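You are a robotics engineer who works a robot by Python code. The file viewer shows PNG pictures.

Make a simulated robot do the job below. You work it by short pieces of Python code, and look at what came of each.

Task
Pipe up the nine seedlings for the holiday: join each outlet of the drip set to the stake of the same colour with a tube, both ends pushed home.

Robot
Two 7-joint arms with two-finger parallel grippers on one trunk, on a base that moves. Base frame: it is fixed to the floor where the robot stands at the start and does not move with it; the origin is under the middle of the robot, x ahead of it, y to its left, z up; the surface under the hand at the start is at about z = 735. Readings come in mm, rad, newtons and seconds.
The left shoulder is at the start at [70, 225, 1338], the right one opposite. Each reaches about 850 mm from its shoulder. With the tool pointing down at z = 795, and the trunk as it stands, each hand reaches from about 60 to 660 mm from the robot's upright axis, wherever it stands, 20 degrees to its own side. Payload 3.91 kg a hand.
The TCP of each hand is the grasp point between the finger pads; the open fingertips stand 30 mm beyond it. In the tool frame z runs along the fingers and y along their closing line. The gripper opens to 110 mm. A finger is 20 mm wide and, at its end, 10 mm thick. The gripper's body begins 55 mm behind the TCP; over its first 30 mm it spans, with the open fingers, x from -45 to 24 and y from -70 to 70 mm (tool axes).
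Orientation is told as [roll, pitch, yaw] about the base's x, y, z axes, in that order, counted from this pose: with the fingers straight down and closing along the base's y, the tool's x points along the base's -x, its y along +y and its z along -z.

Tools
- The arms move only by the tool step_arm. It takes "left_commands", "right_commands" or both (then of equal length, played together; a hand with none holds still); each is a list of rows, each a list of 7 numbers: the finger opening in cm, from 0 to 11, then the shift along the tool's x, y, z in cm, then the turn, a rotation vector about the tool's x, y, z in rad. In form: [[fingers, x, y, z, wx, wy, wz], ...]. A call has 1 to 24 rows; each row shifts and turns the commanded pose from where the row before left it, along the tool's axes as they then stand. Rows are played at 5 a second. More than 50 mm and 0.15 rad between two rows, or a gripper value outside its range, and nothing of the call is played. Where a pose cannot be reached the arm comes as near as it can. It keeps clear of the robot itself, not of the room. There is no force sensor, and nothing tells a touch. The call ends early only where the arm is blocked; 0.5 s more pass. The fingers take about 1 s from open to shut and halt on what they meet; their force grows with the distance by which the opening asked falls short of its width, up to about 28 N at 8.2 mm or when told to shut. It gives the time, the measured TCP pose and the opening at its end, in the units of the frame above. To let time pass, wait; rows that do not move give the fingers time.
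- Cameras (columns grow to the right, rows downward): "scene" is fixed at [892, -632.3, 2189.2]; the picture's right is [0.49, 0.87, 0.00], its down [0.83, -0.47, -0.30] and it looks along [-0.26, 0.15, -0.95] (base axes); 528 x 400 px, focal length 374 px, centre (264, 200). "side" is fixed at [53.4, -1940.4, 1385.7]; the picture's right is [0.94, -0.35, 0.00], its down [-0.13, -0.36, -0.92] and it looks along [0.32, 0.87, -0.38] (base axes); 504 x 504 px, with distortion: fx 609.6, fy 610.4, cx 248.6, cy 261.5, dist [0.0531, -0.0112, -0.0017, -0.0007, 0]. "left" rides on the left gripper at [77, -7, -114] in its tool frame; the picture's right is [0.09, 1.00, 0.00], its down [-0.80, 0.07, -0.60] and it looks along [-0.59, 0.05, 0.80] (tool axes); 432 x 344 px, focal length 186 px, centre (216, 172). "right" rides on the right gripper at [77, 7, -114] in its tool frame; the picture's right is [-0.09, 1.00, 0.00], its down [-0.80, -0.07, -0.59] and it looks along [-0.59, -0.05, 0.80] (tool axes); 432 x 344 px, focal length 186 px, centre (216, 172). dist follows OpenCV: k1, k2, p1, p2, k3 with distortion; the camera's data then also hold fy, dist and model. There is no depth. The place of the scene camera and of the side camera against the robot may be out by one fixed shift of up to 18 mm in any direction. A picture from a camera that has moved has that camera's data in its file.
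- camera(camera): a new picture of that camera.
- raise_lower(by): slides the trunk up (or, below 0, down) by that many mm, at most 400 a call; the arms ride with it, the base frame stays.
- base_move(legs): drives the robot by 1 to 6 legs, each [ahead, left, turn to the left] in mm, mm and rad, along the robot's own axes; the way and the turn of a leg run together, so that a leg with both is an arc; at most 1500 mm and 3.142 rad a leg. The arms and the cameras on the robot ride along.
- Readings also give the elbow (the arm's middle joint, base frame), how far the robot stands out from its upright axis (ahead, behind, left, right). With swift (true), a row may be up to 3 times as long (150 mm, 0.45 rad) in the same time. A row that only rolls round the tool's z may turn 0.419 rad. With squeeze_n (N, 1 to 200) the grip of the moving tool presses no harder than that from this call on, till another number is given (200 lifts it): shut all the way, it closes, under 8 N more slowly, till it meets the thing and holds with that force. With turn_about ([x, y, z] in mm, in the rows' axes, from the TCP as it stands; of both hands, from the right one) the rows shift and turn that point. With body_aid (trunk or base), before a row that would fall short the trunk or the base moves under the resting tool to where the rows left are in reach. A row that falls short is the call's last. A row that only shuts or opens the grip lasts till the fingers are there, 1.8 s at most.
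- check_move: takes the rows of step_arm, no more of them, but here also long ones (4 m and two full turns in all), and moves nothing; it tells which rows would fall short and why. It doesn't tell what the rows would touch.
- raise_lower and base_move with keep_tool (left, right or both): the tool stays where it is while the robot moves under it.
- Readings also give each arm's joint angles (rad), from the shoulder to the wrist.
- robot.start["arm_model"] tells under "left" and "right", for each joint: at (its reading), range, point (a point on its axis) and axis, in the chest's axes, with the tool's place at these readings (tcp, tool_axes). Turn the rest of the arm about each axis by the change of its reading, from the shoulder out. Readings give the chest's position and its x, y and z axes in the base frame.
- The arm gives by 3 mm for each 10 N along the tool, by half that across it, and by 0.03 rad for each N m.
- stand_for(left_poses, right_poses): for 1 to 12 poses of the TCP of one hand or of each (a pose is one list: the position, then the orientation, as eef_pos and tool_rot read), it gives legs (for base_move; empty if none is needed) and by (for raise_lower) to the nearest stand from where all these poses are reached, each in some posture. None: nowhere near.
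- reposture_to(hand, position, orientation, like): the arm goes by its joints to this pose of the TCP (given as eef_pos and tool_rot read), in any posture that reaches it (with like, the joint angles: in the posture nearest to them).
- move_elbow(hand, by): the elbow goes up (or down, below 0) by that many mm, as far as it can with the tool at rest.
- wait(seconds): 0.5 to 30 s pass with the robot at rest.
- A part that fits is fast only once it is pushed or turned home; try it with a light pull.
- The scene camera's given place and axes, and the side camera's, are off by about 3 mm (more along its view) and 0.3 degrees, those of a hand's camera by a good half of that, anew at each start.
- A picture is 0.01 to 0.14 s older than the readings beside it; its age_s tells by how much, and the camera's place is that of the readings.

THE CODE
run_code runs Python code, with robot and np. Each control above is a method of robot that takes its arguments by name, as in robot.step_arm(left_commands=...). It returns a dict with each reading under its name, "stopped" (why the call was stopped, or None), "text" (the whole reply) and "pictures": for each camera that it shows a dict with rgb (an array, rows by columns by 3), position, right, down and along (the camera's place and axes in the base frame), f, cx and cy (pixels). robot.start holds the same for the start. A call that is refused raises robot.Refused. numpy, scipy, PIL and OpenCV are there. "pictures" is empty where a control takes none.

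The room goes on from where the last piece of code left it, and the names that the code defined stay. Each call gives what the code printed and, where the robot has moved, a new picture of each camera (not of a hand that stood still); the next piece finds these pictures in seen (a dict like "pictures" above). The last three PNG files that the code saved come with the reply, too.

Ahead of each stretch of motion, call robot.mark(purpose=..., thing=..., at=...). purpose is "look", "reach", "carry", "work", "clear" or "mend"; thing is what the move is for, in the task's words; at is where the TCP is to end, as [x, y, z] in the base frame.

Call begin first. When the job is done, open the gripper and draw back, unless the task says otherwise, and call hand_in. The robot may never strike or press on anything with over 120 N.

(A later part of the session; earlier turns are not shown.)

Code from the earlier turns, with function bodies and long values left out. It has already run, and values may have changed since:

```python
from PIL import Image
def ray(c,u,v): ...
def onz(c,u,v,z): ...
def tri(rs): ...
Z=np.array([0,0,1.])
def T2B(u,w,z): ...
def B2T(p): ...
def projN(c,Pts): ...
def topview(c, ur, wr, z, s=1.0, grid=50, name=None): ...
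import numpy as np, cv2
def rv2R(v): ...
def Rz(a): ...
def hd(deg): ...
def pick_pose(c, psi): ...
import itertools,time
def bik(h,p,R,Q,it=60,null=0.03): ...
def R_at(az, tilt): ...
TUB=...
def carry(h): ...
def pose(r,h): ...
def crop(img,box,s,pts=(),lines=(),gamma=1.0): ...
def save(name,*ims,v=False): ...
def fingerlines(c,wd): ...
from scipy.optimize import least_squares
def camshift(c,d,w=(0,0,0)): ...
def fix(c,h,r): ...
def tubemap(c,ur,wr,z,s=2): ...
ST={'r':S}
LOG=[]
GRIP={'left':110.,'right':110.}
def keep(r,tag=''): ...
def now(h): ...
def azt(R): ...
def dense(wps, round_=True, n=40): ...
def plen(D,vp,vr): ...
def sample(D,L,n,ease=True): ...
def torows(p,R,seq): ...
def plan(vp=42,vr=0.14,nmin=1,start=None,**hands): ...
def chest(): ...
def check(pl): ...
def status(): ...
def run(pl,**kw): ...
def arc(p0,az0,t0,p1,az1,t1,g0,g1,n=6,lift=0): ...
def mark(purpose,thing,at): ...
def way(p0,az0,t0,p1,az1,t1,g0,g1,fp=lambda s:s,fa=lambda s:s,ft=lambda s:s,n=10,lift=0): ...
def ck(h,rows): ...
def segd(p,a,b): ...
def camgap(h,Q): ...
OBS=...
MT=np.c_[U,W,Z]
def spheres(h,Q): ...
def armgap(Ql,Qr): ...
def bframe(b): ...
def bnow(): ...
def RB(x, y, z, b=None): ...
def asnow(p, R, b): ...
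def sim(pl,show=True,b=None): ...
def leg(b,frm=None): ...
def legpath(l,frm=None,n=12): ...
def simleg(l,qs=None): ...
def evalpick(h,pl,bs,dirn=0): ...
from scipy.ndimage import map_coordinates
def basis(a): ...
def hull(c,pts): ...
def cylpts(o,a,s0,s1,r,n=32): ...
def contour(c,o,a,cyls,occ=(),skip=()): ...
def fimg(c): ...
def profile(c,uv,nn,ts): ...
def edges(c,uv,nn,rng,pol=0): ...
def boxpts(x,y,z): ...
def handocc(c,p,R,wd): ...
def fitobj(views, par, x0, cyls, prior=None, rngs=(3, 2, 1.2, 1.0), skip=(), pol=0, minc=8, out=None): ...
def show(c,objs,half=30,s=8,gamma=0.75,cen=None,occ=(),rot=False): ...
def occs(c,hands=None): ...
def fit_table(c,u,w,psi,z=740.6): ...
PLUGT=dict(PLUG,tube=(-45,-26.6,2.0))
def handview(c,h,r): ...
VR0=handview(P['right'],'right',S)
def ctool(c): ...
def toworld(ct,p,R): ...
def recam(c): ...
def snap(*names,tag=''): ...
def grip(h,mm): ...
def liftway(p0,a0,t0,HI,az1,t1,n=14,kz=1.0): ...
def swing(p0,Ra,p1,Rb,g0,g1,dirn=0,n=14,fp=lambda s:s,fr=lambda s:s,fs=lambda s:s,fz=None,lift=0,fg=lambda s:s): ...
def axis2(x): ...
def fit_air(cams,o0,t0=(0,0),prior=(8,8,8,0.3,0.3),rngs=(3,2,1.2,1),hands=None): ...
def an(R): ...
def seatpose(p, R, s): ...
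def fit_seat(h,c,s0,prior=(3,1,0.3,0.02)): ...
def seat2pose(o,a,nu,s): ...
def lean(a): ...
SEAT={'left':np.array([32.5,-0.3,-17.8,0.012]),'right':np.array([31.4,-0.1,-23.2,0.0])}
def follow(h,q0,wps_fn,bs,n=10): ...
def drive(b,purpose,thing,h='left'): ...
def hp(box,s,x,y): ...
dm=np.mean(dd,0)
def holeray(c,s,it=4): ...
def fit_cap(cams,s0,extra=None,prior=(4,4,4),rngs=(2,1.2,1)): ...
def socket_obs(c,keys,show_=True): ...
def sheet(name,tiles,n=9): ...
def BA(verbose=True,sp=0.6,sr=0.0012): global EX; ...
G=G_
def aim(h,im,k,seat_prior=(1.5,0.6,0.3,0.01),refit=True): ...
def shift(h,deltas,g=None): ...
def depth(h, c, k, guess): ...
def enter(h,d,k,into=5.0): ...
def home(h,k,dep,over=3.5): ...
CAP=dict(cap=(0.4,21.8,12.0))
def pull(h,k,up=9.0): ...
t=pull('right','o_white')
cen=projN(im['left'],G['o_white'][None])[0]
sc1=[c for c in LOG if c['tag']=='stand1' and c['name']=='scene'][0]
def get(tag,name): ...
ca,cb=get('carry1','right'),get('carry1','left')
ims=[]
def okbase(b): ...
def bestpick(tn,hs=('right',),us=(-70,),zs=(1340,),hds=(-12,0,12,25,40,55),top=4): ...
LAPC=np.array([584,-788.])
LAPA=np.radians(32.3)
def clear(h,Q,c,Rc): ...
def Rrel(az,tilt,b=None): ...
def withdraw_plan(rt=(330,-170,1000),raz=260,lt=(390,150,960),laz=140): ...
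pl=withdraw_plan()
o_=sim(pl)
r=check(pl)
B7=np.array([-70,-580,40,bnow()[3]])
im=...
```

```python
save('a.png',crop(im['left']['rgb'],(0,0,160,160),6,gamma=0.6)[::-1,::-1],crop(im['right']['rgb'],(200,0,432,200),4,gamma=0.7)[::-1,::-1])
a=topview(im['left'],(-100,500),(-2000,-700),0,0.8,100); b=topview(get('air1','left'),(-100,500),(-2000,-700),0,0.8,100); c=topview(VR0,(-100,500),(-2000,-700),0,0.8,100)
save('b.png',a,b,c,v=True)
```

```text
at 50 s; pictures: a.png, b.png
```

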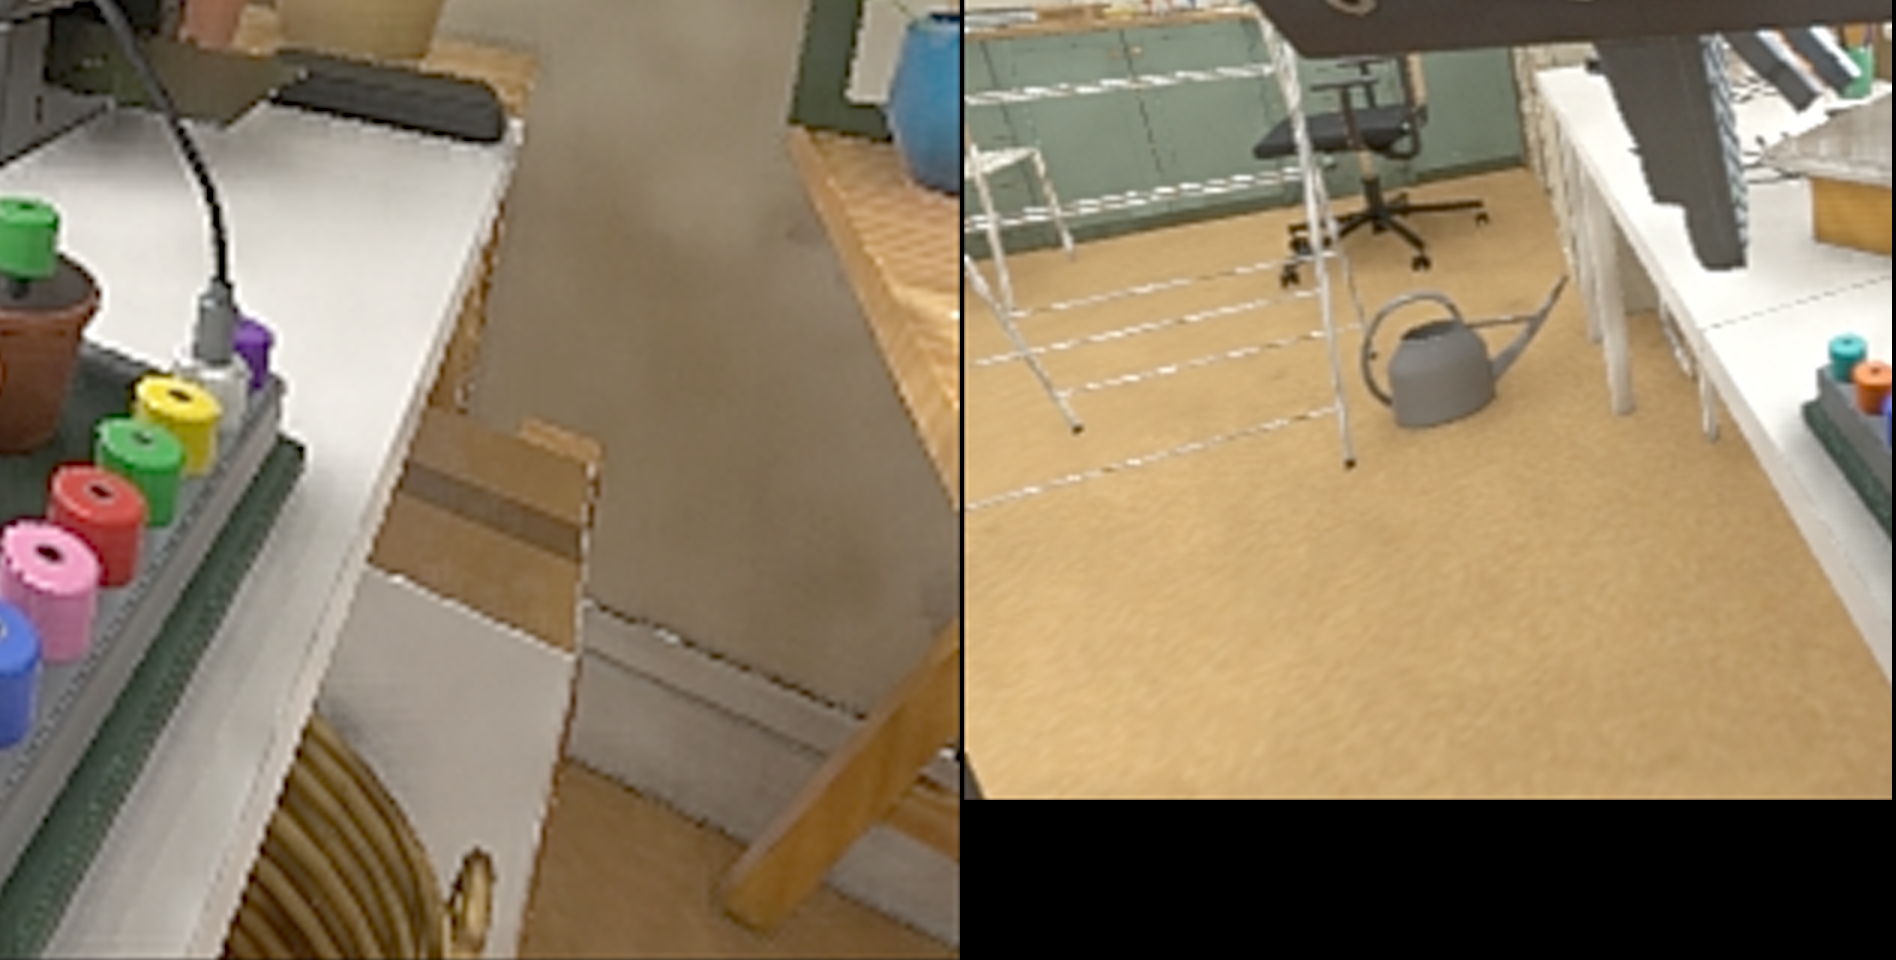

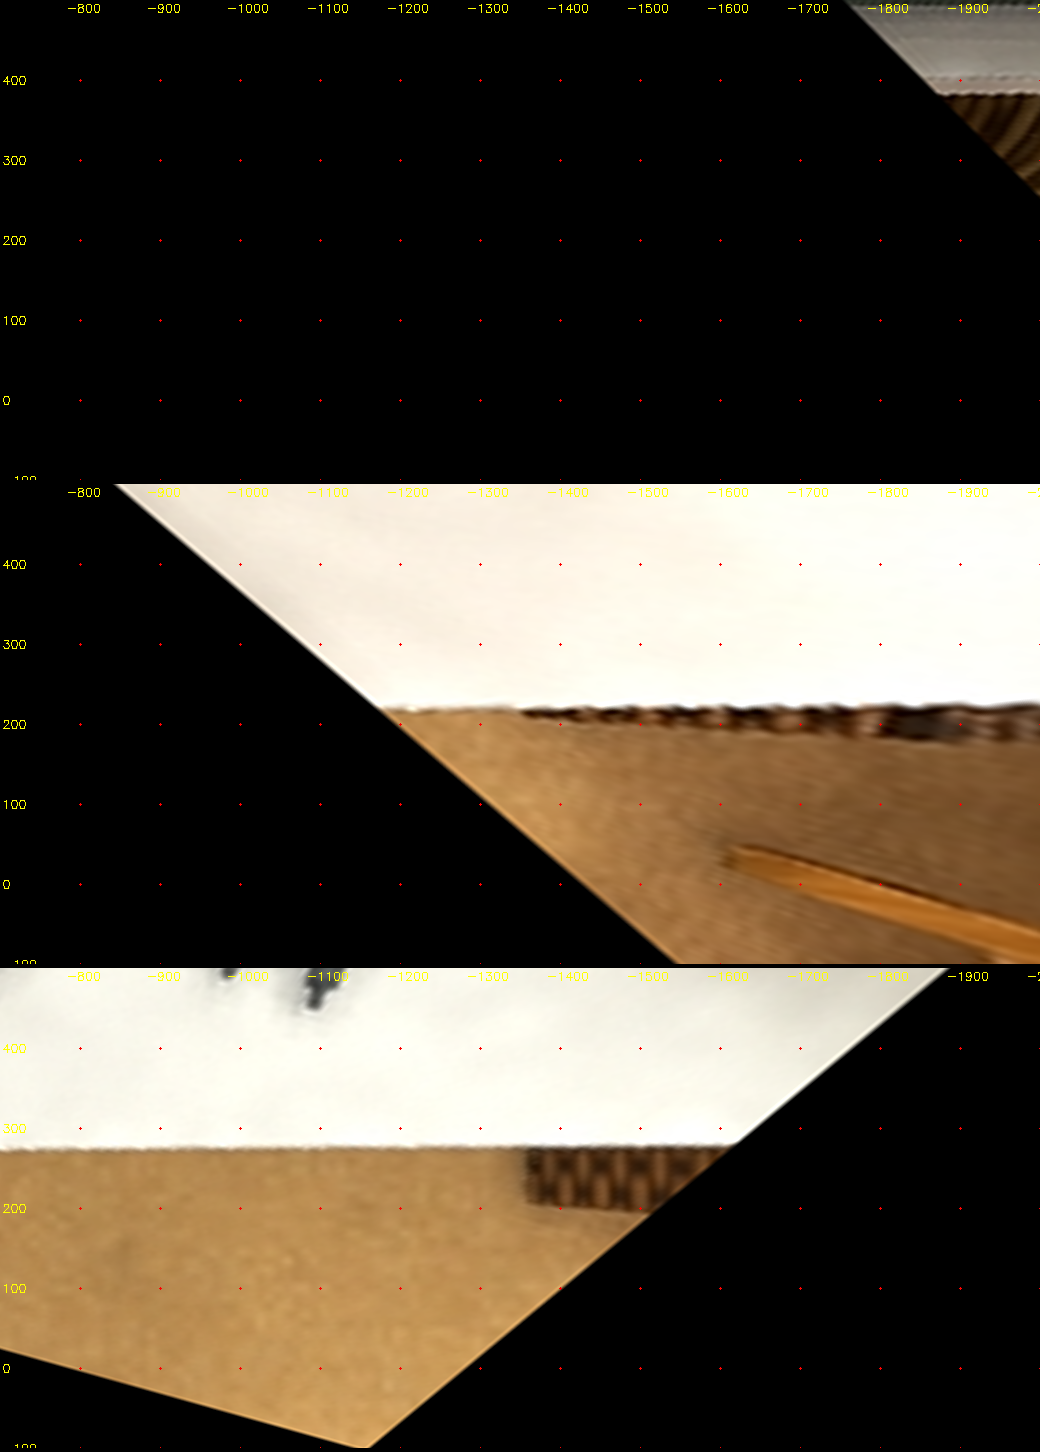

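```python
def approach_plan(pl_,dirn=-1,left=None,lift=0,n=14,fz=lambda s:s**1.2,fp=lambda s:1-(1-s)**1.3):
    pk,Rk=pick_pose(T2B(pl_[0],pl_[1],741.5),pl_[2]); pre=pk+Z*30-hd(pl_[2])*6
    hands=dict(right=swing(*now('right'),pre,Rk,GRIP['right'],31,dirn=dirn,n=n,fz=fz,fp=fp,lift=lift))
    if left: hands['left']=left
    return plan(vr=0.147,**hands),pre
drive(B7,'reach','tube','right')
pl,pre=approach_plan(TUB['T7'][1]); sim(pl); r=check(pl)
if 'every row' in r['text']:
    mark('reach','tube',pre); run(pl); status()
    im=snap('right','left',tag='pre2'); x,i1=fit_table(im['right'],*TUB['T7'][1],z=741.8); save('a.png',i1)
```

```text
None
left [ 146.38 -216.86  960.2 ] az,tilt [178.81 -45.26] w 41.8 q [-0.29  1.05 -0.38  2.24 -0.43 -0.47  0.88] elb [-331.3  -177.72 1182.6 ]
right [ 302.49 -500.72  999.9 ] az,tilt [-60.95 -39.82] w 33.0 q [ 0.92  1.49 -1.45  2.28 -0.66  0.09  0.81] elb [ 355.08 -914.36 1313.8 ]
base [ -58.55 -575.68] 39.3 chest [ -57.63 -577.28 1338.6 ] t 53.2
right 24 rows; err 0.0 margin 0.26 camgap 148 q [ 0.97  0.73 -1.89  1.29 -0.29  0.4  -2.47] near {'table': 72}
arm gap 246
every row is in reach
right off [-1.01 -1.49 -0.5 ] rot 0.005
left [ 146.52 -217.19  960.4 ] az,tilt [178.69 -45.26] w 41.8 q [-0.29  1.06 -0.37  2.25 -0.43 -0.48  0.89] elb [-329.74 -175.36 1185.1 ]
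right [ 360.61 -392.    794.  ] az,tilt [124.02  45.26] w 31.7 q [ 1.    0.74 -1.94  1.32 -0.25  0.4  -2.45] elb [ 405.91 -733.71 1205.  ]
base [ -58.65 -575.66] 39.3 chest [ -57.85 -576.83 1335.9 ] t 58.6
plug [ 345.58 -369.36  125.08] sd [0.12 0.15 0.41] (104, 0.3625996620691982) {np.str_('body'): -0.31, np.str_('nose'): -0.26, np.str_('collar'): -0.21}
at 59 s; pictures: scene, right, left, side, a.png
```

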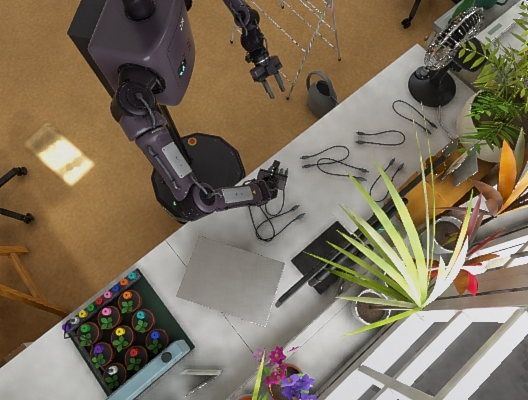

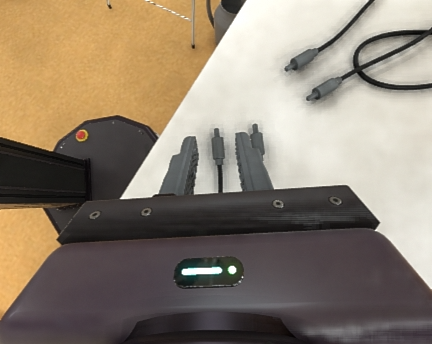

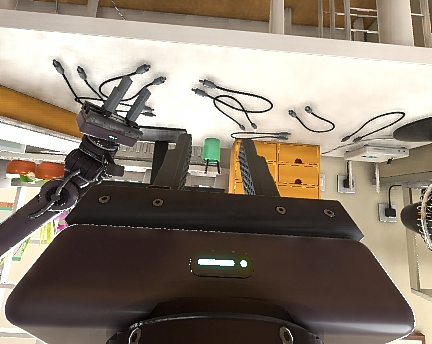

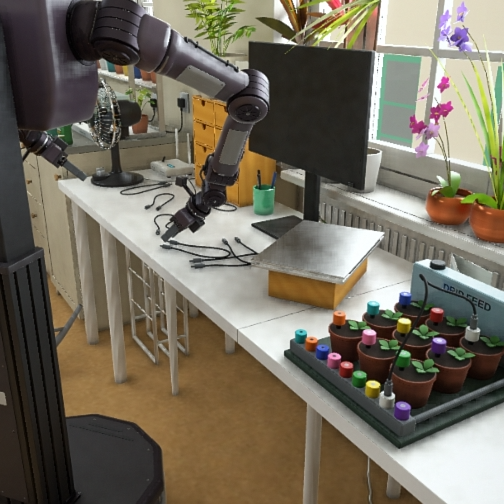

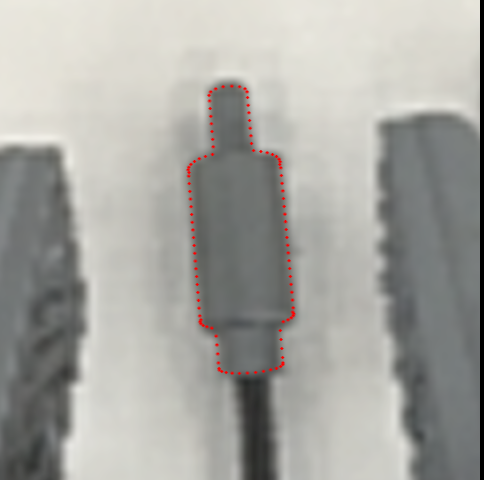

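```python
def grasp_table(x,tag):
    pk,Rk=pick_pose(T2B(x[0],x[1],741.5),x[2]); pl=plan(right=[(pk+Z*10,Rk,30),(pk,Rk,30)],vp=14)
    mark('reach','tube',pk); run(pl)
    c=snap('right',tag='down'+tag)['right']; x,i1=fit_table(c,*x,z=741.8); p,R=now('right'); a=hd(x[2])
    s=(T2B(x[0],x[1],741.8)+a*10.15-p)@an(R); print('seat',s,'tcp z',p[2])
    if not(29.3<s[0]<33 and abs(s[1])<3.5 and abs(s[2]+23)<1.6): print('NOT CLOSING'); return False,i1
    grip('right',0); c=snap('right',tag='grip'+tag)['right']
    SEAT['right'],i2=fit_seat('right',c,[s[0],0,np.clip(s[2],-23.6,-22.6),0.0])
    return 10.5<ST['r']['right_gripper_width']<12.8,np.hstack([i1[:400,:400],i2])
def lift_plan(HI,az,tilt=-30,dirn=1,left=None):
    p,R=now('right'); p1=p+Z*25
    hands=dict(right=[(p1,R,0)]+swing(p1,R,HI,R_at(az,tilt),0,0,dirn=dirn,fr=lambda s:s**1.2,fz=lambda s:1-(1-s)**1.3))
    if left is not None: hands['left']=swing(*now('left'),left[0],left[1],GRIP['left'],42,n=8,fp=lambda s:s**2,fr=lambda s:s**2,fs=lambda s:s**2)
    return plan(vr=0.147,**hands)
def views(im):
    save('b.png',crop(im['right']['rgb'],(100,0,360,200),3,gamma=0.7)[::-1,::-1],crop(im['left']['rgb'],(60,0,330,200),3,gamma=0.7)[::-1,::-1])
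ok,t=grasp_table(x,'2'); save('a.png',t)
if ok:
    HI=T2B(420,-400,1120); pl=lift_plan(HI,-62,left=(T2B(205,-255,935),R_at(165,-45))); sim(pl); r=check(pl)
    if 'every row' in r['text']:
        mark('carry','tube',HI); run(pl); keep(robot.wait(seconds=0.8)); status(); im=snap('right','left',tag='hi2'); views(im)
```

```text
right off [1.53 0.64 0.5 ] rot 0.004
plug [ 347.21 -368.65  125.1 ] sd [0.1  0.12 0.34] (126, 0.30969725499817674) {np.str_('body'): -0.27, np.str_('nose'): -0.26, np.str_('collar'): -0.1}
seat [ 30.25   0.21 -23.13] tcp z 765.0
right width 11.6 None
right seat a,y,n [ 30.75  -0.01 -23.1 ] lean 0.4 sd [0.21 0.13 0.3 ] (36, 0.24788362937638314)
right 24 rows; err 0.0 margin 0.44 camgap 147 q [ 1.82  1.05 -1.83  1.89 -1.02  0.35  1.14] near {'table': 65}
left 24 rows; err 0.0 margin 0.28 camgap 148 q [ 0.35  1.01 -1.    2.05 -0.46 -0.38  0.91] near {}
arm gap 232
every row is in reach
right off [ 0.49 -0.37  0.8 ] rot 0.006
left off [1.23 0.59 0.7 ] rot 0.006
left [ 205.76 -254.73  935.8 ] az,tilt [165.04 -44.69] w 41.8 q [ 0.01  0.82 -0.56  2.05 -0.67 -0.46  0.74] elb [-269.18 -183.35 1123.3 ]
right [ 420.57 -400.48 1120.6 ] az,tilt [-62.17 -29.85] w 11.7 q [ 1.37  1.05 -1.26  1.88 -1.28  0.21  1.06] elb [ 422.22 -797.05 1308.9 ]
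base [ -58.65 -575.66] 39.3 chest [ -56.63 -576.85 1337.1 ] t 66.7
at 67 s; pictures: scene, right, left, side, a.png, b.png
```

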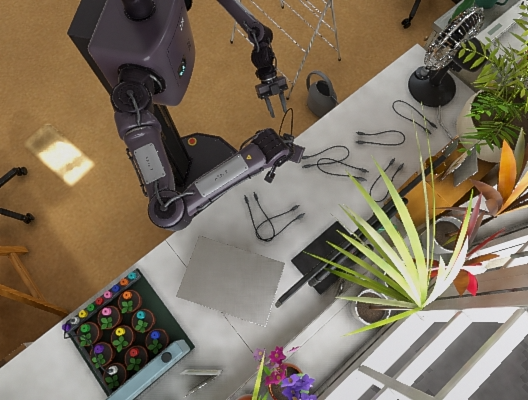

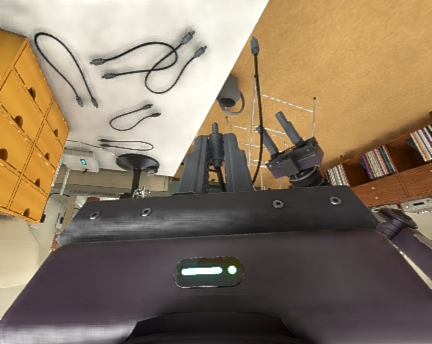

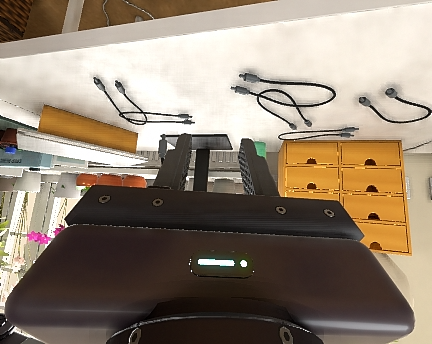

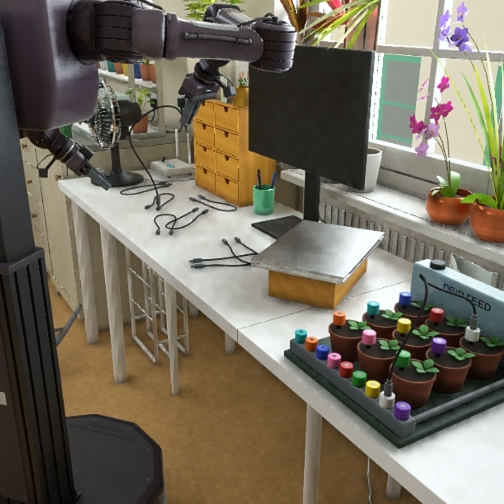

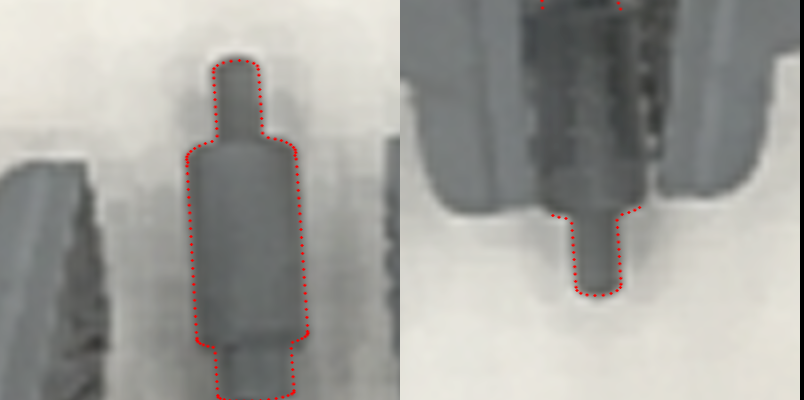

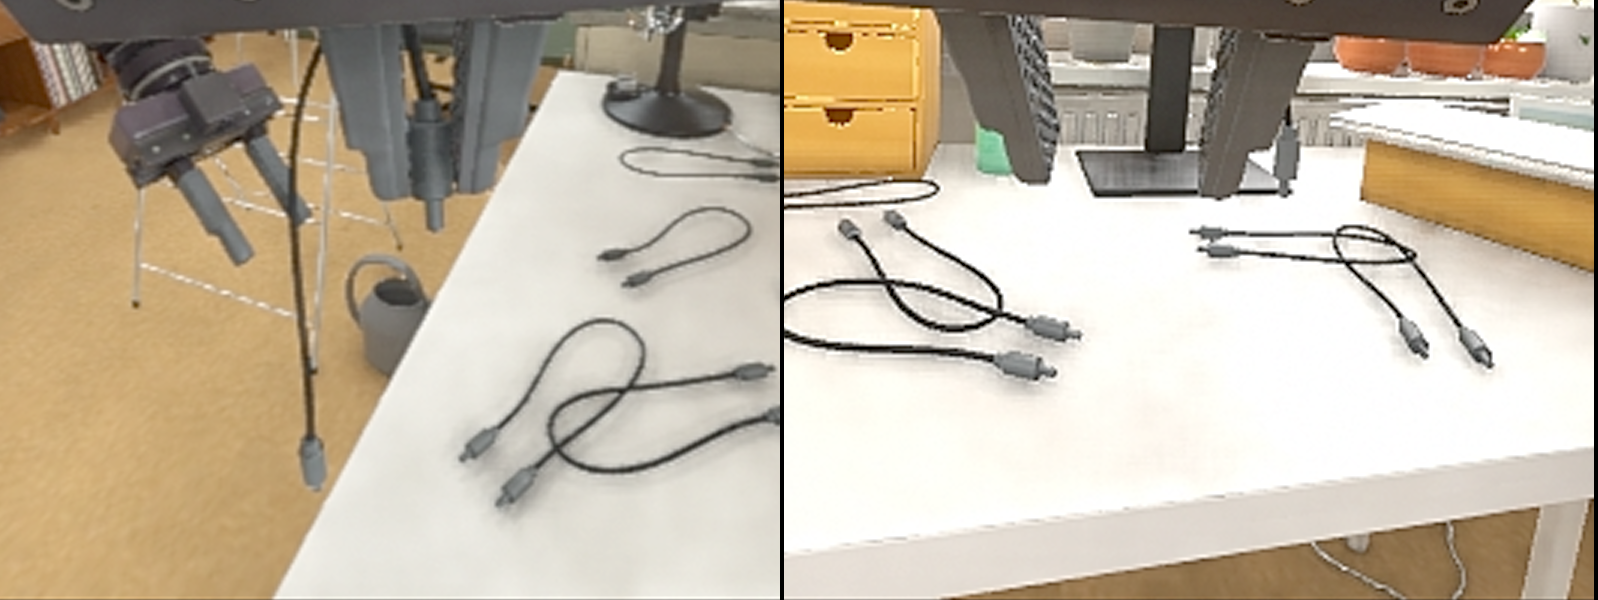

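```python
def find_air(im,uvr,uvl):
    o0,e=tri([ray(im['right'],*uvr),ray(im['left'],*uvl)]); print('first guess',B2T(o0),e[0]); best=None
    views_=[(im[h],occs(im[h])) for h in ('right','left')]
    for t in itertools.product((-0.25,0,0.25),(-0.25,0,0.25)):
        x,sd,q=fitobj(views_,lambda x,i:(x[:3],axis2(x[3:5])),np.r_[o0,t],PLUGT,prior=(5,5,5,0.4,0.4),skip=('tube',),pol=1,rngs=(3,2,1.2))
        sc=q[1]/np.sqrt(q[0])
        if best is None or sc<best[0]: best=(sc,x)
    return fit_air([im['right'],im['left']],best[1][:3],best[1][3:5],rngs=(1.5,1.2,1))
def reach_air(oP,aP,nu,tag):
    pg,Rg=seat2pose(oP,aP,nu,[31.5,0,-18]); n_=an(Rg)[:,2]
    pl=plan(left=swing(*now('left'),pg+n_*40,Rg,GRIP['left'],40,n=6)+[(pg,Rg,36)],vp=32); sim(pl); r=check(pl)
    if 'every row' not in r['text']: return None
    mark('reach','tube',pg); run(pl); im=snap('right','left',tag='air'+tag)
    o2,a2,ims=fit_air([im['right'],im['left']],oP,lean(aP),prior=(5,5,5,0.1,0.1))
    p,R=now('left'); s=np.r_[(o2-p)@an(R),(a2@an(R))[2]]; print('seat',s[:3],'lean y,n',np.degrees(a2@an(R))[1:])
    return s,ims
def close_air(s,tag):
    grip('left',0); im=snap('right','left',tag='airc'+tag); p,R=now('left'); o_,a_=seatpose(p,R,[s[0],0,s[2],s[3]])
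    o3,a3,ims=fit_air([im['right'],im['left']],o_,lean(a_),prior=(3,3,3,0.05,0.05),rngs=(1.5,1.2,1)); s3=(o3-p)@an(R); print('closed',s3,np.degrees(a3@an(R))[1:])
    SEAT['left'],i1=fit_seat('left',im['left'],[s[0],0,(s[2]+s3[2])/2,s[3]])
    return ims+[i1]
def rp(x,y): return (360-x/3,200-y/3)
def lp(x,y): return (330-(x-784)/3,200-y/3)
oP,aP,ims=find_air(im,rp(315,480),lp(1286,178)); save('a.png',*ims)
```

```text
first guess [ 330.31 -370.93  873.61] 0.5426945345174496
shoulder [ 329.13 -369.31  874.26] lean u,w deg [ 1.23 -1.71] sd [0.37 0.21 0.29] [1.42 1.16] (98, 0.30059724020595363)
at 67 s; pictures: a.png
```

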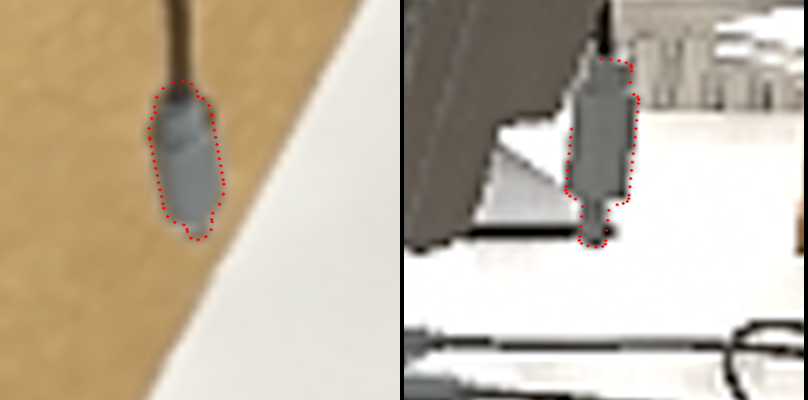

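```python
def seat_ok(s): return 29.5<s[0]<34.5 and abs(s[1])<5 and -21.5<s[2]<-14.5 and abs(s[3])<0.12
s,ims=reach_air(oP,aP,165,'2')
if seat_ok(s): ims+=close_air(s,'2')
save('a.png',*ims); status()
```

```text
left 7 rows; err 0.0 margin 0.49 camgap 139 q [ 0.34  0.49 -1.05  1.78 -0.39 -0.61  0.71] near {}
arm gap 168
every row is in reach
left off [ 1.13 -0.88 -2.22] rot 0.007
shoulder [ 331.89 -366.59  873.59] lean u,w deg [-0.01 -0.14] sd [0.29 0.1  0.23] [1.15 0.59] (123, 0.3057080081697432)
seat [ 29.98   3.8  -18.52] lean y,n [0.99 1.91]
left width 11.4 None
shoulder [ 330.37 -369.64  873.58] lean u,w deg [ 0.08 -0.71] sd [0.31 0.15 0.3 ] [1.13 0.62] (62, 0.4183502995570116)
closed [ 30.05  -0.25 -18.24] [0.59 1.62]
left seat a,y,n [ 32.02  -0.28 -18.36] lean 1.9 sd [0.32 0.14 0.3 ] (27, 0.27772220334487013)
left [ 312.05 -363.76  903.  ] az,tilt [164.88 -46.89] w 11.4 q [ 0.14  0.39 -0.82  1.78 -0.45 -0.66  0.5 ] elb [-170.24 -248.1  1057.8 ]
right [ 420.85 -400.64 1120.7 ] az,tilt [-62.2  -30.08] w 11.7 q [ 1.37  1.05 -1.26  1.88 -1.28  0.21  1.06] elb [ 422.44 -796.99 1311.2 ]
base [ -58.65 -575.66] 39.3 chest [ -55.28 -576.7  1337.4 ] t 72.6
at 73 s; pictures: scene, left, side
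```

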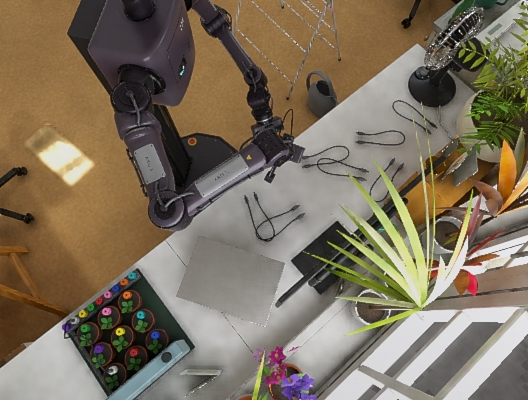

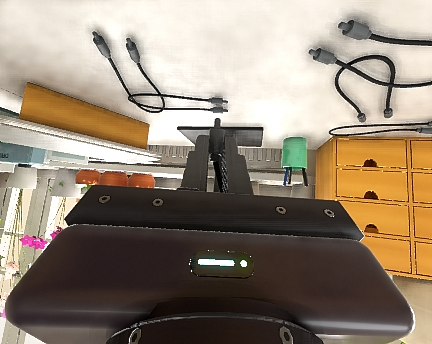

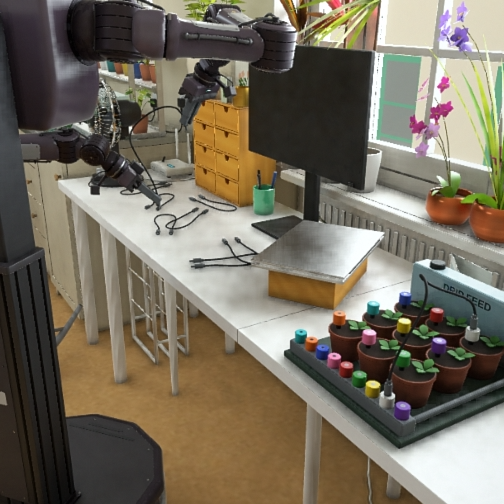

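```python
def save(name,*ims,v=False):
    if v:
        Wd=max(i.shape[1] for i in ims); im_=np.vstack([np.pad(i,((0,4),(0,Wd-i.shape[1]),(0,0))) for i in ims])
    else:
        H=max(i.shape[0] for i in ims); im_=np.hstack([np.pad(i,((0,H-i.shape[0]),(0,4),(0,0))) for i in ims])
    f=min(1,1800/im_.shape[1],1400/im_.shape[0])
    if f<1: im_=cv2.resize(im_,None,fx=f,fy=f,interpolation=cv2.INTER_AREA)
    Image.fromarray(np.ascontiguousarray(im_)).save(name)
save('a.png',*ims)
def carry_plan(stand,lt,rt,laz=112,raz=190,lti=-30,rti=-30):
    cl_,Rl_=asnow(T2B(*lt),R_at(laz,lti),stand); cr_,Rr_=asnow(T2B(*rt),R_at(raz,rti),stand)
    pl=plan(left=swing(*now('left'),cl_,Rl_,0,0,n=8),right=swing(*now('right'),cr_,Rr_,0,0,n=8,fz=lambda s:s**0.7),vp=36); o_=sim(pl); r=check(pl)
    print('plug gap',[int(np.linalg.norm(a[0]-b[0])) for a,b in zip(pl['left'][1],pl['right'][1])])
    simleg(leg(stand),{h:o_[h][-1] for h in o_})
    return pl,'every row' in r['text']
STAND=np.array([-80,-1070,-12,bnow()[3]])
pl,ok=carry_plan(STAND,(450,-1190,1010),(325,-1345,1030))
```

```text
left 9 rows; err 0.0 margin 0.20 camgap 134 q [ 0.85  0.37 -0.87  1.51 -1.27 -0.6   1.21] near {}
right 9 rows; err 0.0 margin 0.24 camgap 161 q [ 1.38  1.16 -1.64  2.2  -0.94 -0.49  2.04] near {}
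arm gap 93
every row is in reach
plug gap [228, 204, 187, 177, 173, 176, 184, 194, 200]
left {'tubes': 22}
right {'tubes': 2}
leg [-140.35 -487.53   -0.89] u range -80.0 -14.0 end [  -80.  -1070.    -12.   1337.4]
at 77 s; pictures: scene, side, a.png
```

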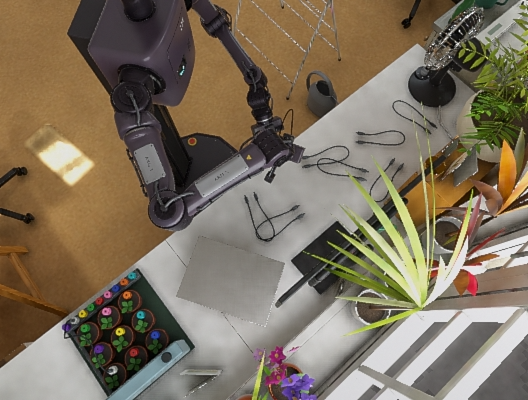

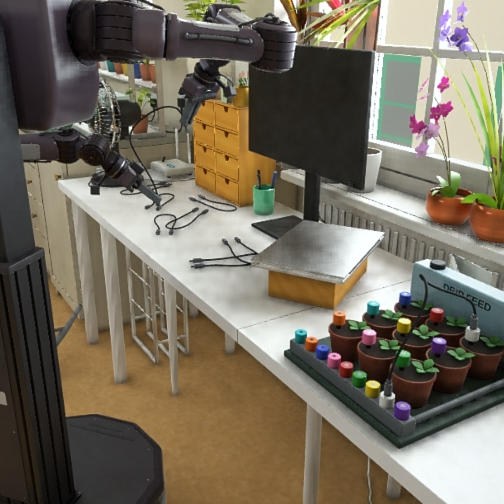

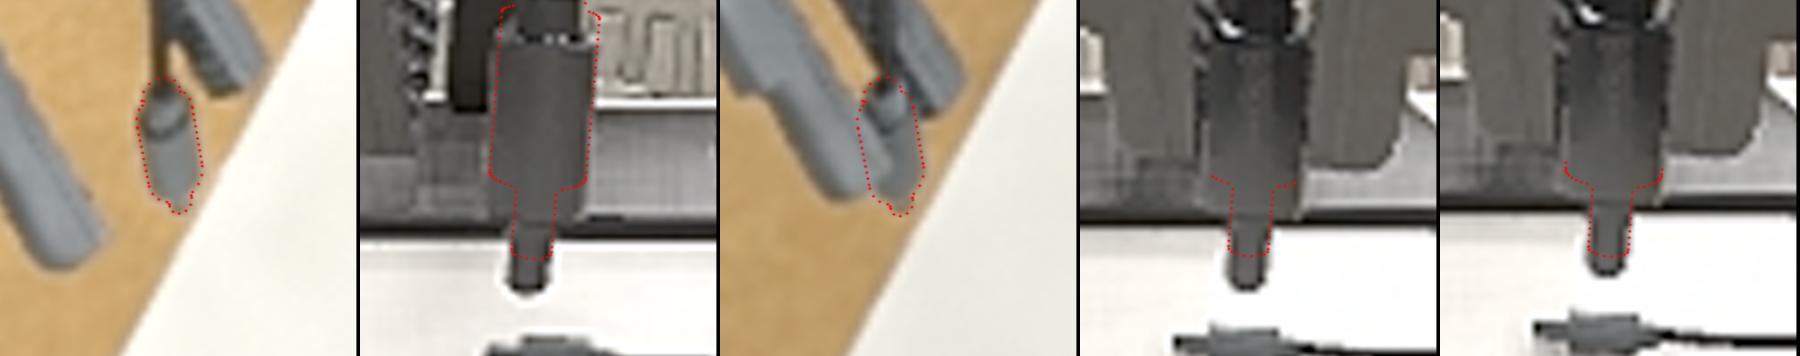

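```python
lib7=r'''
def fingerboxes(wd):
    B=[]
    for s in (-1,1):
        y=s*(wd/2+0.3)
        pts=[(x,y+s*t,z) for x,t,z in [(-9.7,0,29.7),(9.7,0,29.7),(-10,7.5,30),(10,7.5,30),(-8.5,9.5,28.5),(8.5,9.5,28.5),(-10,0,-20),(10,0,-20),(-10,7.5,-20),(10,7.5,-20),(-8.5,9.5,-20),(8.5,9.5,-20)]]
        B.append(np.array(pts,float))
    return B
def polycontour(c,polys,zs,occ,zmin=8):
    # silhouette points of convex pieces (world points), kept near the fingertips only
    H=[hull(c,b) for b in polys]; X=[];N=[]
    for i,(b,zz) in enumerate(zip(polys,zs)):
        uv=projN(c,b); idx=cv2.convexHull(uv.astype(np.float32),returnPoints=False).ravel(); cen=uv.mean(0)
        for j,k in zip(idx,np.roll(idx,-1)):
            L=np.linalg.norm(uv[j]-uv[k])
            if L<1.5: continue
            t=(uv[k]-uv[j])/L; n_=np.array([t[1],-t[0]]); n_*=np.sign((uv[j]-cen)@n_)
            for s in (np.arange(int(L))+0.5)/int(L):
                if zz[j]*(1-s)+zz[k]*s<zmin: continue
                x=b[j]*(1-s)+b[k]*s; q=tuple(map(float,projN(c,x[None])[0]))
                if any(cv2.pointPolygonTest(h_,q,True)>-1.0 for m,h_ in enumerate(H) if m!=i): continue
                if any(cv2.pointPolygonTest(h_,q,True)>-1.5 for h_ in occ): continue
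                X.append(x);N.append(n_)
    return np.array(X).reshape(-1,3),np.array(N).reshape(-1,2),H
def shift2d(c,uv,N,rad=5,step=0.5,pol=0):
    g=np.arange(-rad,rad+0.01,step); best=(-1,np.zeros(2))
    for dx in g:
        D=np.c_[np.full(len(g),dx),g]; q=(uv[None]+D[:,None]).reshape(-1,2); pr=profile(c,q,np.tile(N,(len(g),1)),np.array([-0.8,0.8]))
        df=pr[:,1]-pr[:,0]; e=np.linalg.norm(df,axis=-1)/1.732 if not pol else np.maximum(df.mean(-1),0)
        sc=np.sqrt(np.minimum(e,60)).reshape(len(g),-1).mean(1)*(1-0.1*(D**2).sum(1)/rad**2); i=sc.argmax()
        if sc[i]>best[0]: best=(sc[i],D[i])
    return best[1]
def seatpose5(p,R,s):
    F=an(R); a=F[:,0]+F[:,2]*np.tan(s[3])+F[:,1]*(np.tan(s[4]) if len(s)>4 else 0); return p+F@np.array(s[:3]),a/np.linalg.norm(a)
def fit_joint(h,im,s0,prior=(4,4,3,0.06,0.06),closed=False,sock=None,verbose=True,rad=6):
    """seat of the plug in hand h from its own picture and the other hand's, where the fingers (and a socket) give the shift"""
    oh='right' if h=='left' else 'left'; c1=im[h]; c2=im.get(oh); p,R,wd=c1['tp'],c1['tR'],c1['wd']; FB=fingerboxes(wd)
    s0=np.r_[s0,np.zeros(5-len(s0))]; x0=np.r_[s0,0,0,0,0,0,0]; pr=np.r_[prior,2.5,2.5,2.5,2.0,2.0,2.0]; x=x0.copy()
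    def parts(x):
        out=[]; o,a=seatpose5(p,R,x[:5]); ph=lambda c,o:[hull(c,cylpts(o,a,*PLUGT[q])) for q in PLUGT]
        oc=[hull(c1,b@R.T+p) for b in FB]
        X,N,K=contour(c1,o,a,PLUGT,oc,('tube','collar') if closed else ('tube',)); out.append((c1,'p1',X,N))
        if sock is not None:
            X,N,K=contour(c1,sock+x[8:11],-Z,CAP,oc+ph(c1,o)); out.append((c1,'s1',X,N))
        if c2 is not None:
            own=occs(c2); d=x[5:8]; X,N,H=polycontour(c2,[b@R.T+p+d for b in FB],[b[:,2] for b in FB],own+ph(c2,o+d)+([hull(c2,cylpts(sock+x[8:11]+d,-Z,*CAP['cap']))] if False else [])); out.append((c2,'f2',X,N))
            X,N,K=contour(c2,o+d,a,PLUGT,own+H,('tube',)); out.append((c2,'p2',X,N))
            if sock is not None:
                X,N,K=contour(c2,sock+x[8:11]+d,-Z,CAP,own+H+ph(c2,o+d)); out.append((c2,'s2',X,N))
        return [o_ for o_ in out if len(o_[2])>3]
    def move(kind,X,x,y):
        if kind[0]=='p':
            o,a=seatpose5(p,R,x[:5]); o2,a2=seatpose5(p,R,y[:5]); d1,d2=(x[5:8],y[5:8]) if kind=='p2' else (0,0)
            return (X-o-d1)@rv2R(np.cross(a,a2)).T+o2+d2
        return X+(y[5:8]-x[5:8] if kind[1]=='2' else 0)+(y[8:11]-x[8:11] if kind[0]=='s' else 0)
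    for it,rng in enumerate((0,2,1.3,1.0)):
        D=[]
        for c,kind,X,N in parts(x):
            uv=projN(c,X); ok=(uv[:,0]>3)&(uv[:,1]>3)&(uv[:,0]<429)&(uv[:,1]<341)
            if ok.sum()<4: continue
            X,N,uv=X[ok],N[ok],uv[ok]
            if rng==0:
                if kind=='p2' and closed: continue
                D.append((c,kind,X,N,uv+shift2d(c,uv,N,rad if kind[1]=='1' else min(rad,4)),np.full(len(X),0.5)))
            else:
                t,mx=edges(c,uv,N,rng); ok=mx>7; D.append((c,kind,X[ok],N[ok],(uv+N*t[:,None])[ok],np.sqrt(np.minimum(mx[ok]/30,1))))
        xc=x.copy(); rr=lambda y:[((projN(c,move(k,X,xc,y))-q)*N).sum(1)*w/0.35 for c,k,X,N,q,w in D]
        def g(y):
            r=np.concatenate(rr(y)); r=np.sign(r)*np.sqrt(2*np.log1p(r*r/2)) if 0<rng<1.5 else r/np.sqrt(1+np.abs(r)/2)
            return np.r_[r*0.6,(y-x0)/pr]
        s=least_squares(g,x); x=s.x
    cov=np.linalg.inv(s.jac.T@s.jac); sd=np.sqrt(np.diag(cov))
    if verbose: print(h,'seat',x[:3],'lean n,y',np.degrees(x[3:5]),'sd',sd[:3],'shift',B2T(x[5:8]),{d[1]:(len(r),round(float(np.sqrt(np.mean(np.minimum((r*0.35)**2,1)))),2)) for d,r in zip(D,rr(x)) if len(r)})
    tiles=[]; o,a=seatpose5(p,R,x[:5]); PT=parts(x)
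    for c,sfx,half,sc in ((c1,'1',30,8),(c2,'2',24,10)):
        if c is None: continue
        cen=projN(c,(o+(a*6 if sock is not None else -a*5))[None])[0]; bx=(int(cen[0]-half),int(cen[1]-half)); t=crop(c['rgb'],(bx[0],bx[1],bx[0]+2*half,bx[1]+2*half),sc,gamma=0.7)
        for cc,kind,X,N in PT:
            if kind[1]!=sfx: continue
            for q in projN(c,X): cv2.circle(t,(int(((q[0]-bx[0])*sc-0.5)*16),int(((q[1]-bx[1])*sc-0.5)*16)),16,{'p':(255,0,0),'f':(0,255,0),'s':(0,160,255)}[kind[0]],-1,cv2.LINE_AA,4)
        tiles.append(t[::-1,::-1])
    return x,cov,tiles
'''
exec(lib7)
T=[]
for tag,closed in (('air1',False),('air1c',True),('air2',False),('airc2',True)):
    x,cov,tiles=fit_joint('left',{h:get(tag,h) for h in ('left','right')},[32,0 if closed else 2,-18,0,0],closed=closed,prior=(4,0.5,3,0.04,0.01) if closed else (4,4,3,0.06,0.06)); T+=tiles
save('a.png',np.hstack(T[:4]),np.hstack(T[4:]),v=True)
```

```text
left seat [ 32.32   2.16 -17.87] lean n,y [1.21 0.32] sd [0.15 0.08 0.27] shift [-0.1  -2.59  3.73] {'p1': (120, 0.4), 'f2': (67, 0.21), 'p2': (43, 0.15)}
left seat [ 32.46  -0.35 -17.51] lean n,y [ 0.29 -0.2 ] sd [0.2  0.1  0.36] shift [ 0.69 -1.71  3.83] {'p1': (48, 0.27), 'f2': (38, 0.46), 'p2': (22, 0.11)}
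left seat [ 33.66   3.92 -16.83] lean n,y [1.92 0.52] sd [0.17 0.08 0.35] shift [ 2.87 -2.2   6.44] {'p1': (120, 0.4), 'f2': (75, 0.4), 'p2': (50, 0.25)}
left seat [ 34.5   -0.2  -17.13] lean n,y [-1.59  0.1 ] sd [0.27 0.11 0.47] shift [ 0.76 -0.09  4.33] {'p1': (51, 0.42), 'f2': (42, 0.47), 'p2': (20, 0.36)}
at 77 s; pictures: a.png
```

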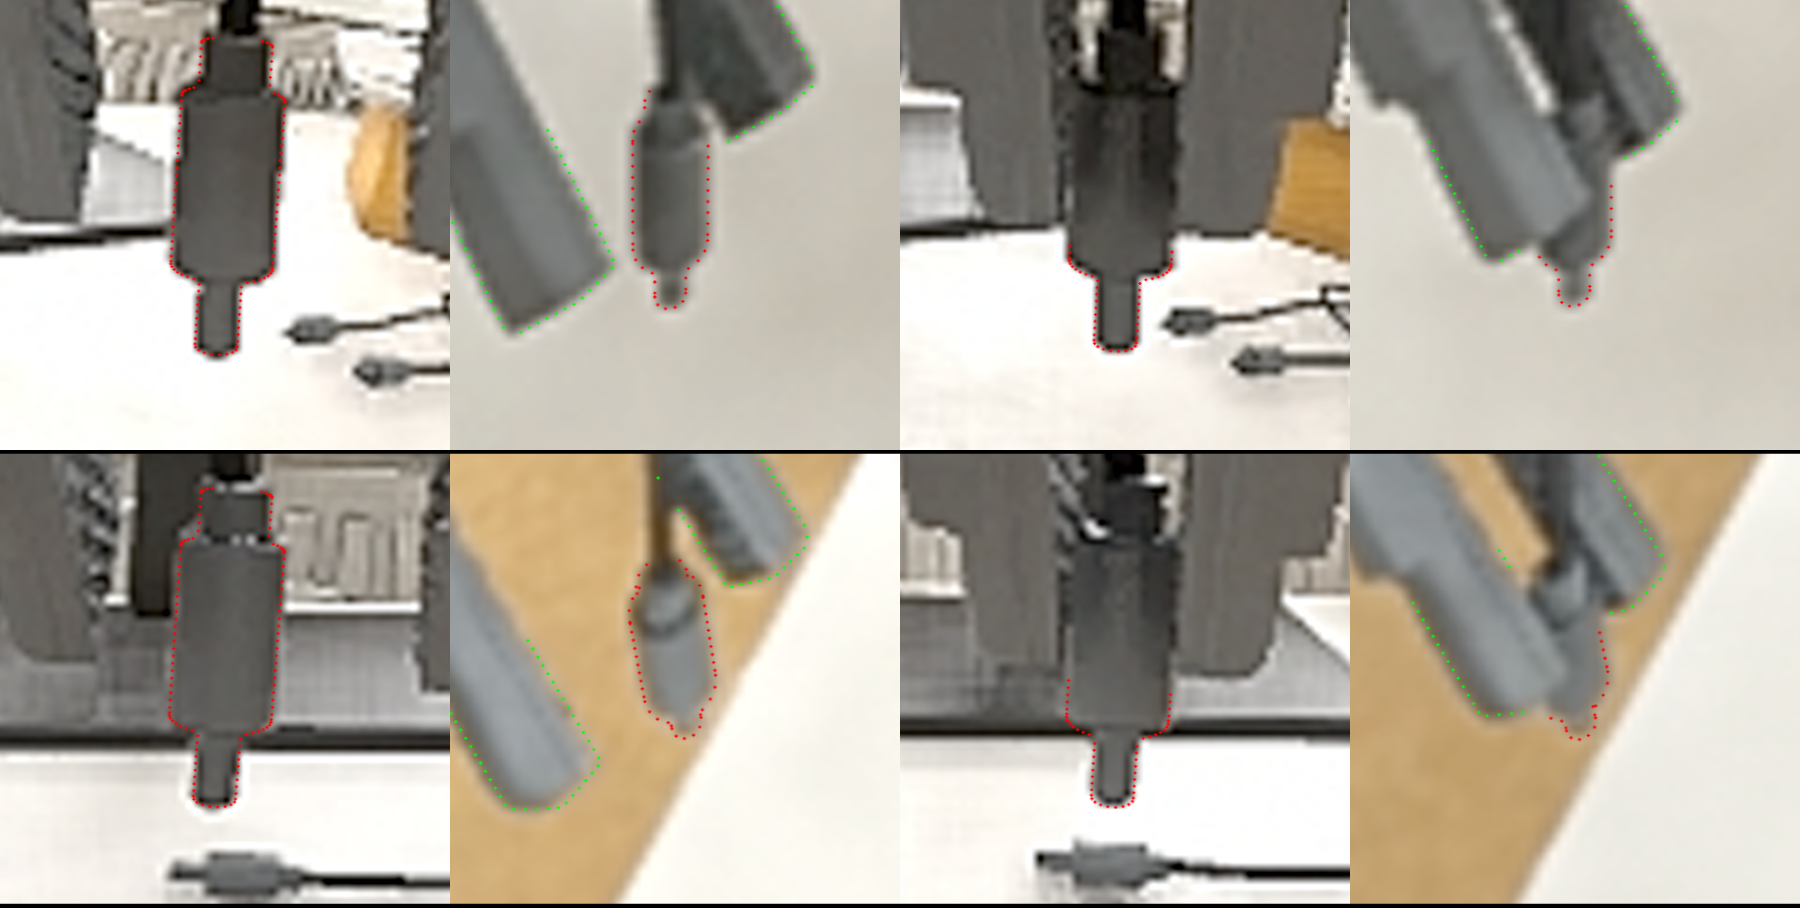

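```python
SEAT['left']=np.array([34.3,-0.2,-17.0,0.005])
cs,cd,cr2,cl2=[get('out1',n) for n in ('scene','side','right','left')]
for c in (cs,cd):
    if not c.get('fixed'): c['position']=c['position']+dm+np.array([0,0,0.6]); c['fixed']=True
def tubeness(c):
    if 'TB' not in c:
        g=c['rgb'].astype(np.float32).mean(-1); k=5 if c['name'] in('scene','side') else 9
        bg=cv2.morphologyEx(g,cv2.MORPH_CLOSE,cv2.getStructuringElement(cv2.MORPH_ELLIPSE,(k,k))); c['TB']=cv2.GaussianBlur(np.clip((bg-g)/(bg+12),0,0.6),(0,0),0.7)
    return c['TB']
save('a.png',crop(cr2['rgb'],(20,0,170,190),6,gamma=0.6)[::-1,::-1],crop(cs['rgb'],(55,305,135,390),11,gamma=0.6))
sidepts=[(357,720),(375,650),(420,560),(470,460),(500,390),(500,330),(485,300),(520,338),(570,362),(630,380),(680,405),(700,455)]
rows=[]
for sx,sy in sidepts:
    o,d=ray(cd,300+sx/4,200+sy/4); ts=np.arange(900,1400,1.0); X=o+ts[:,None]*d; T_=X@MT; ok=(T_[:,1]>-1350)&(T_[:,1]<-1200)
    sc=0
    for c in (cs,cr2):
        uv=projN(c,X)-0.5; sc=sc+np.sqrt(map_coordinates(tubeness(c),[uv[:,1],uv[:,0]],order=1))
    i=np.argmax(sc*ok); print((sx,sy),T_[i],round(sc[i],2))
```

```text
(357, 720) [  340.79 -1302.14   816.61] 1.35
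(375, 650) [  444.7  -1208.42   767.16] 1.35
(420, 560) [  363.33 -1305.71   887.18] 0.95
(470, 460) [  389.97 -1301.56   923.72] 1.18
(500, 390) [  406.42 -1298.02   949.68] 1.37
(500, 330) [  422.22 -1280.22   965.8 ] 1.27
(485, 300) [  432.38 -1261.26   969.86] 1.19
(520, 338) [  437.3  -1277.9    957.72] 1.32
(570, 362) [  492.04 -1259.17   925.97] 1.12
(630, 380) [  528.23 -1262.87   909.9 ] 1.11
(680, 405) [  553.03 -1271.71   895.02] 1.41
(700, 455) [  572.45 -1271.55   864.59] 1.25
at 77 s; pictures: a.png
```

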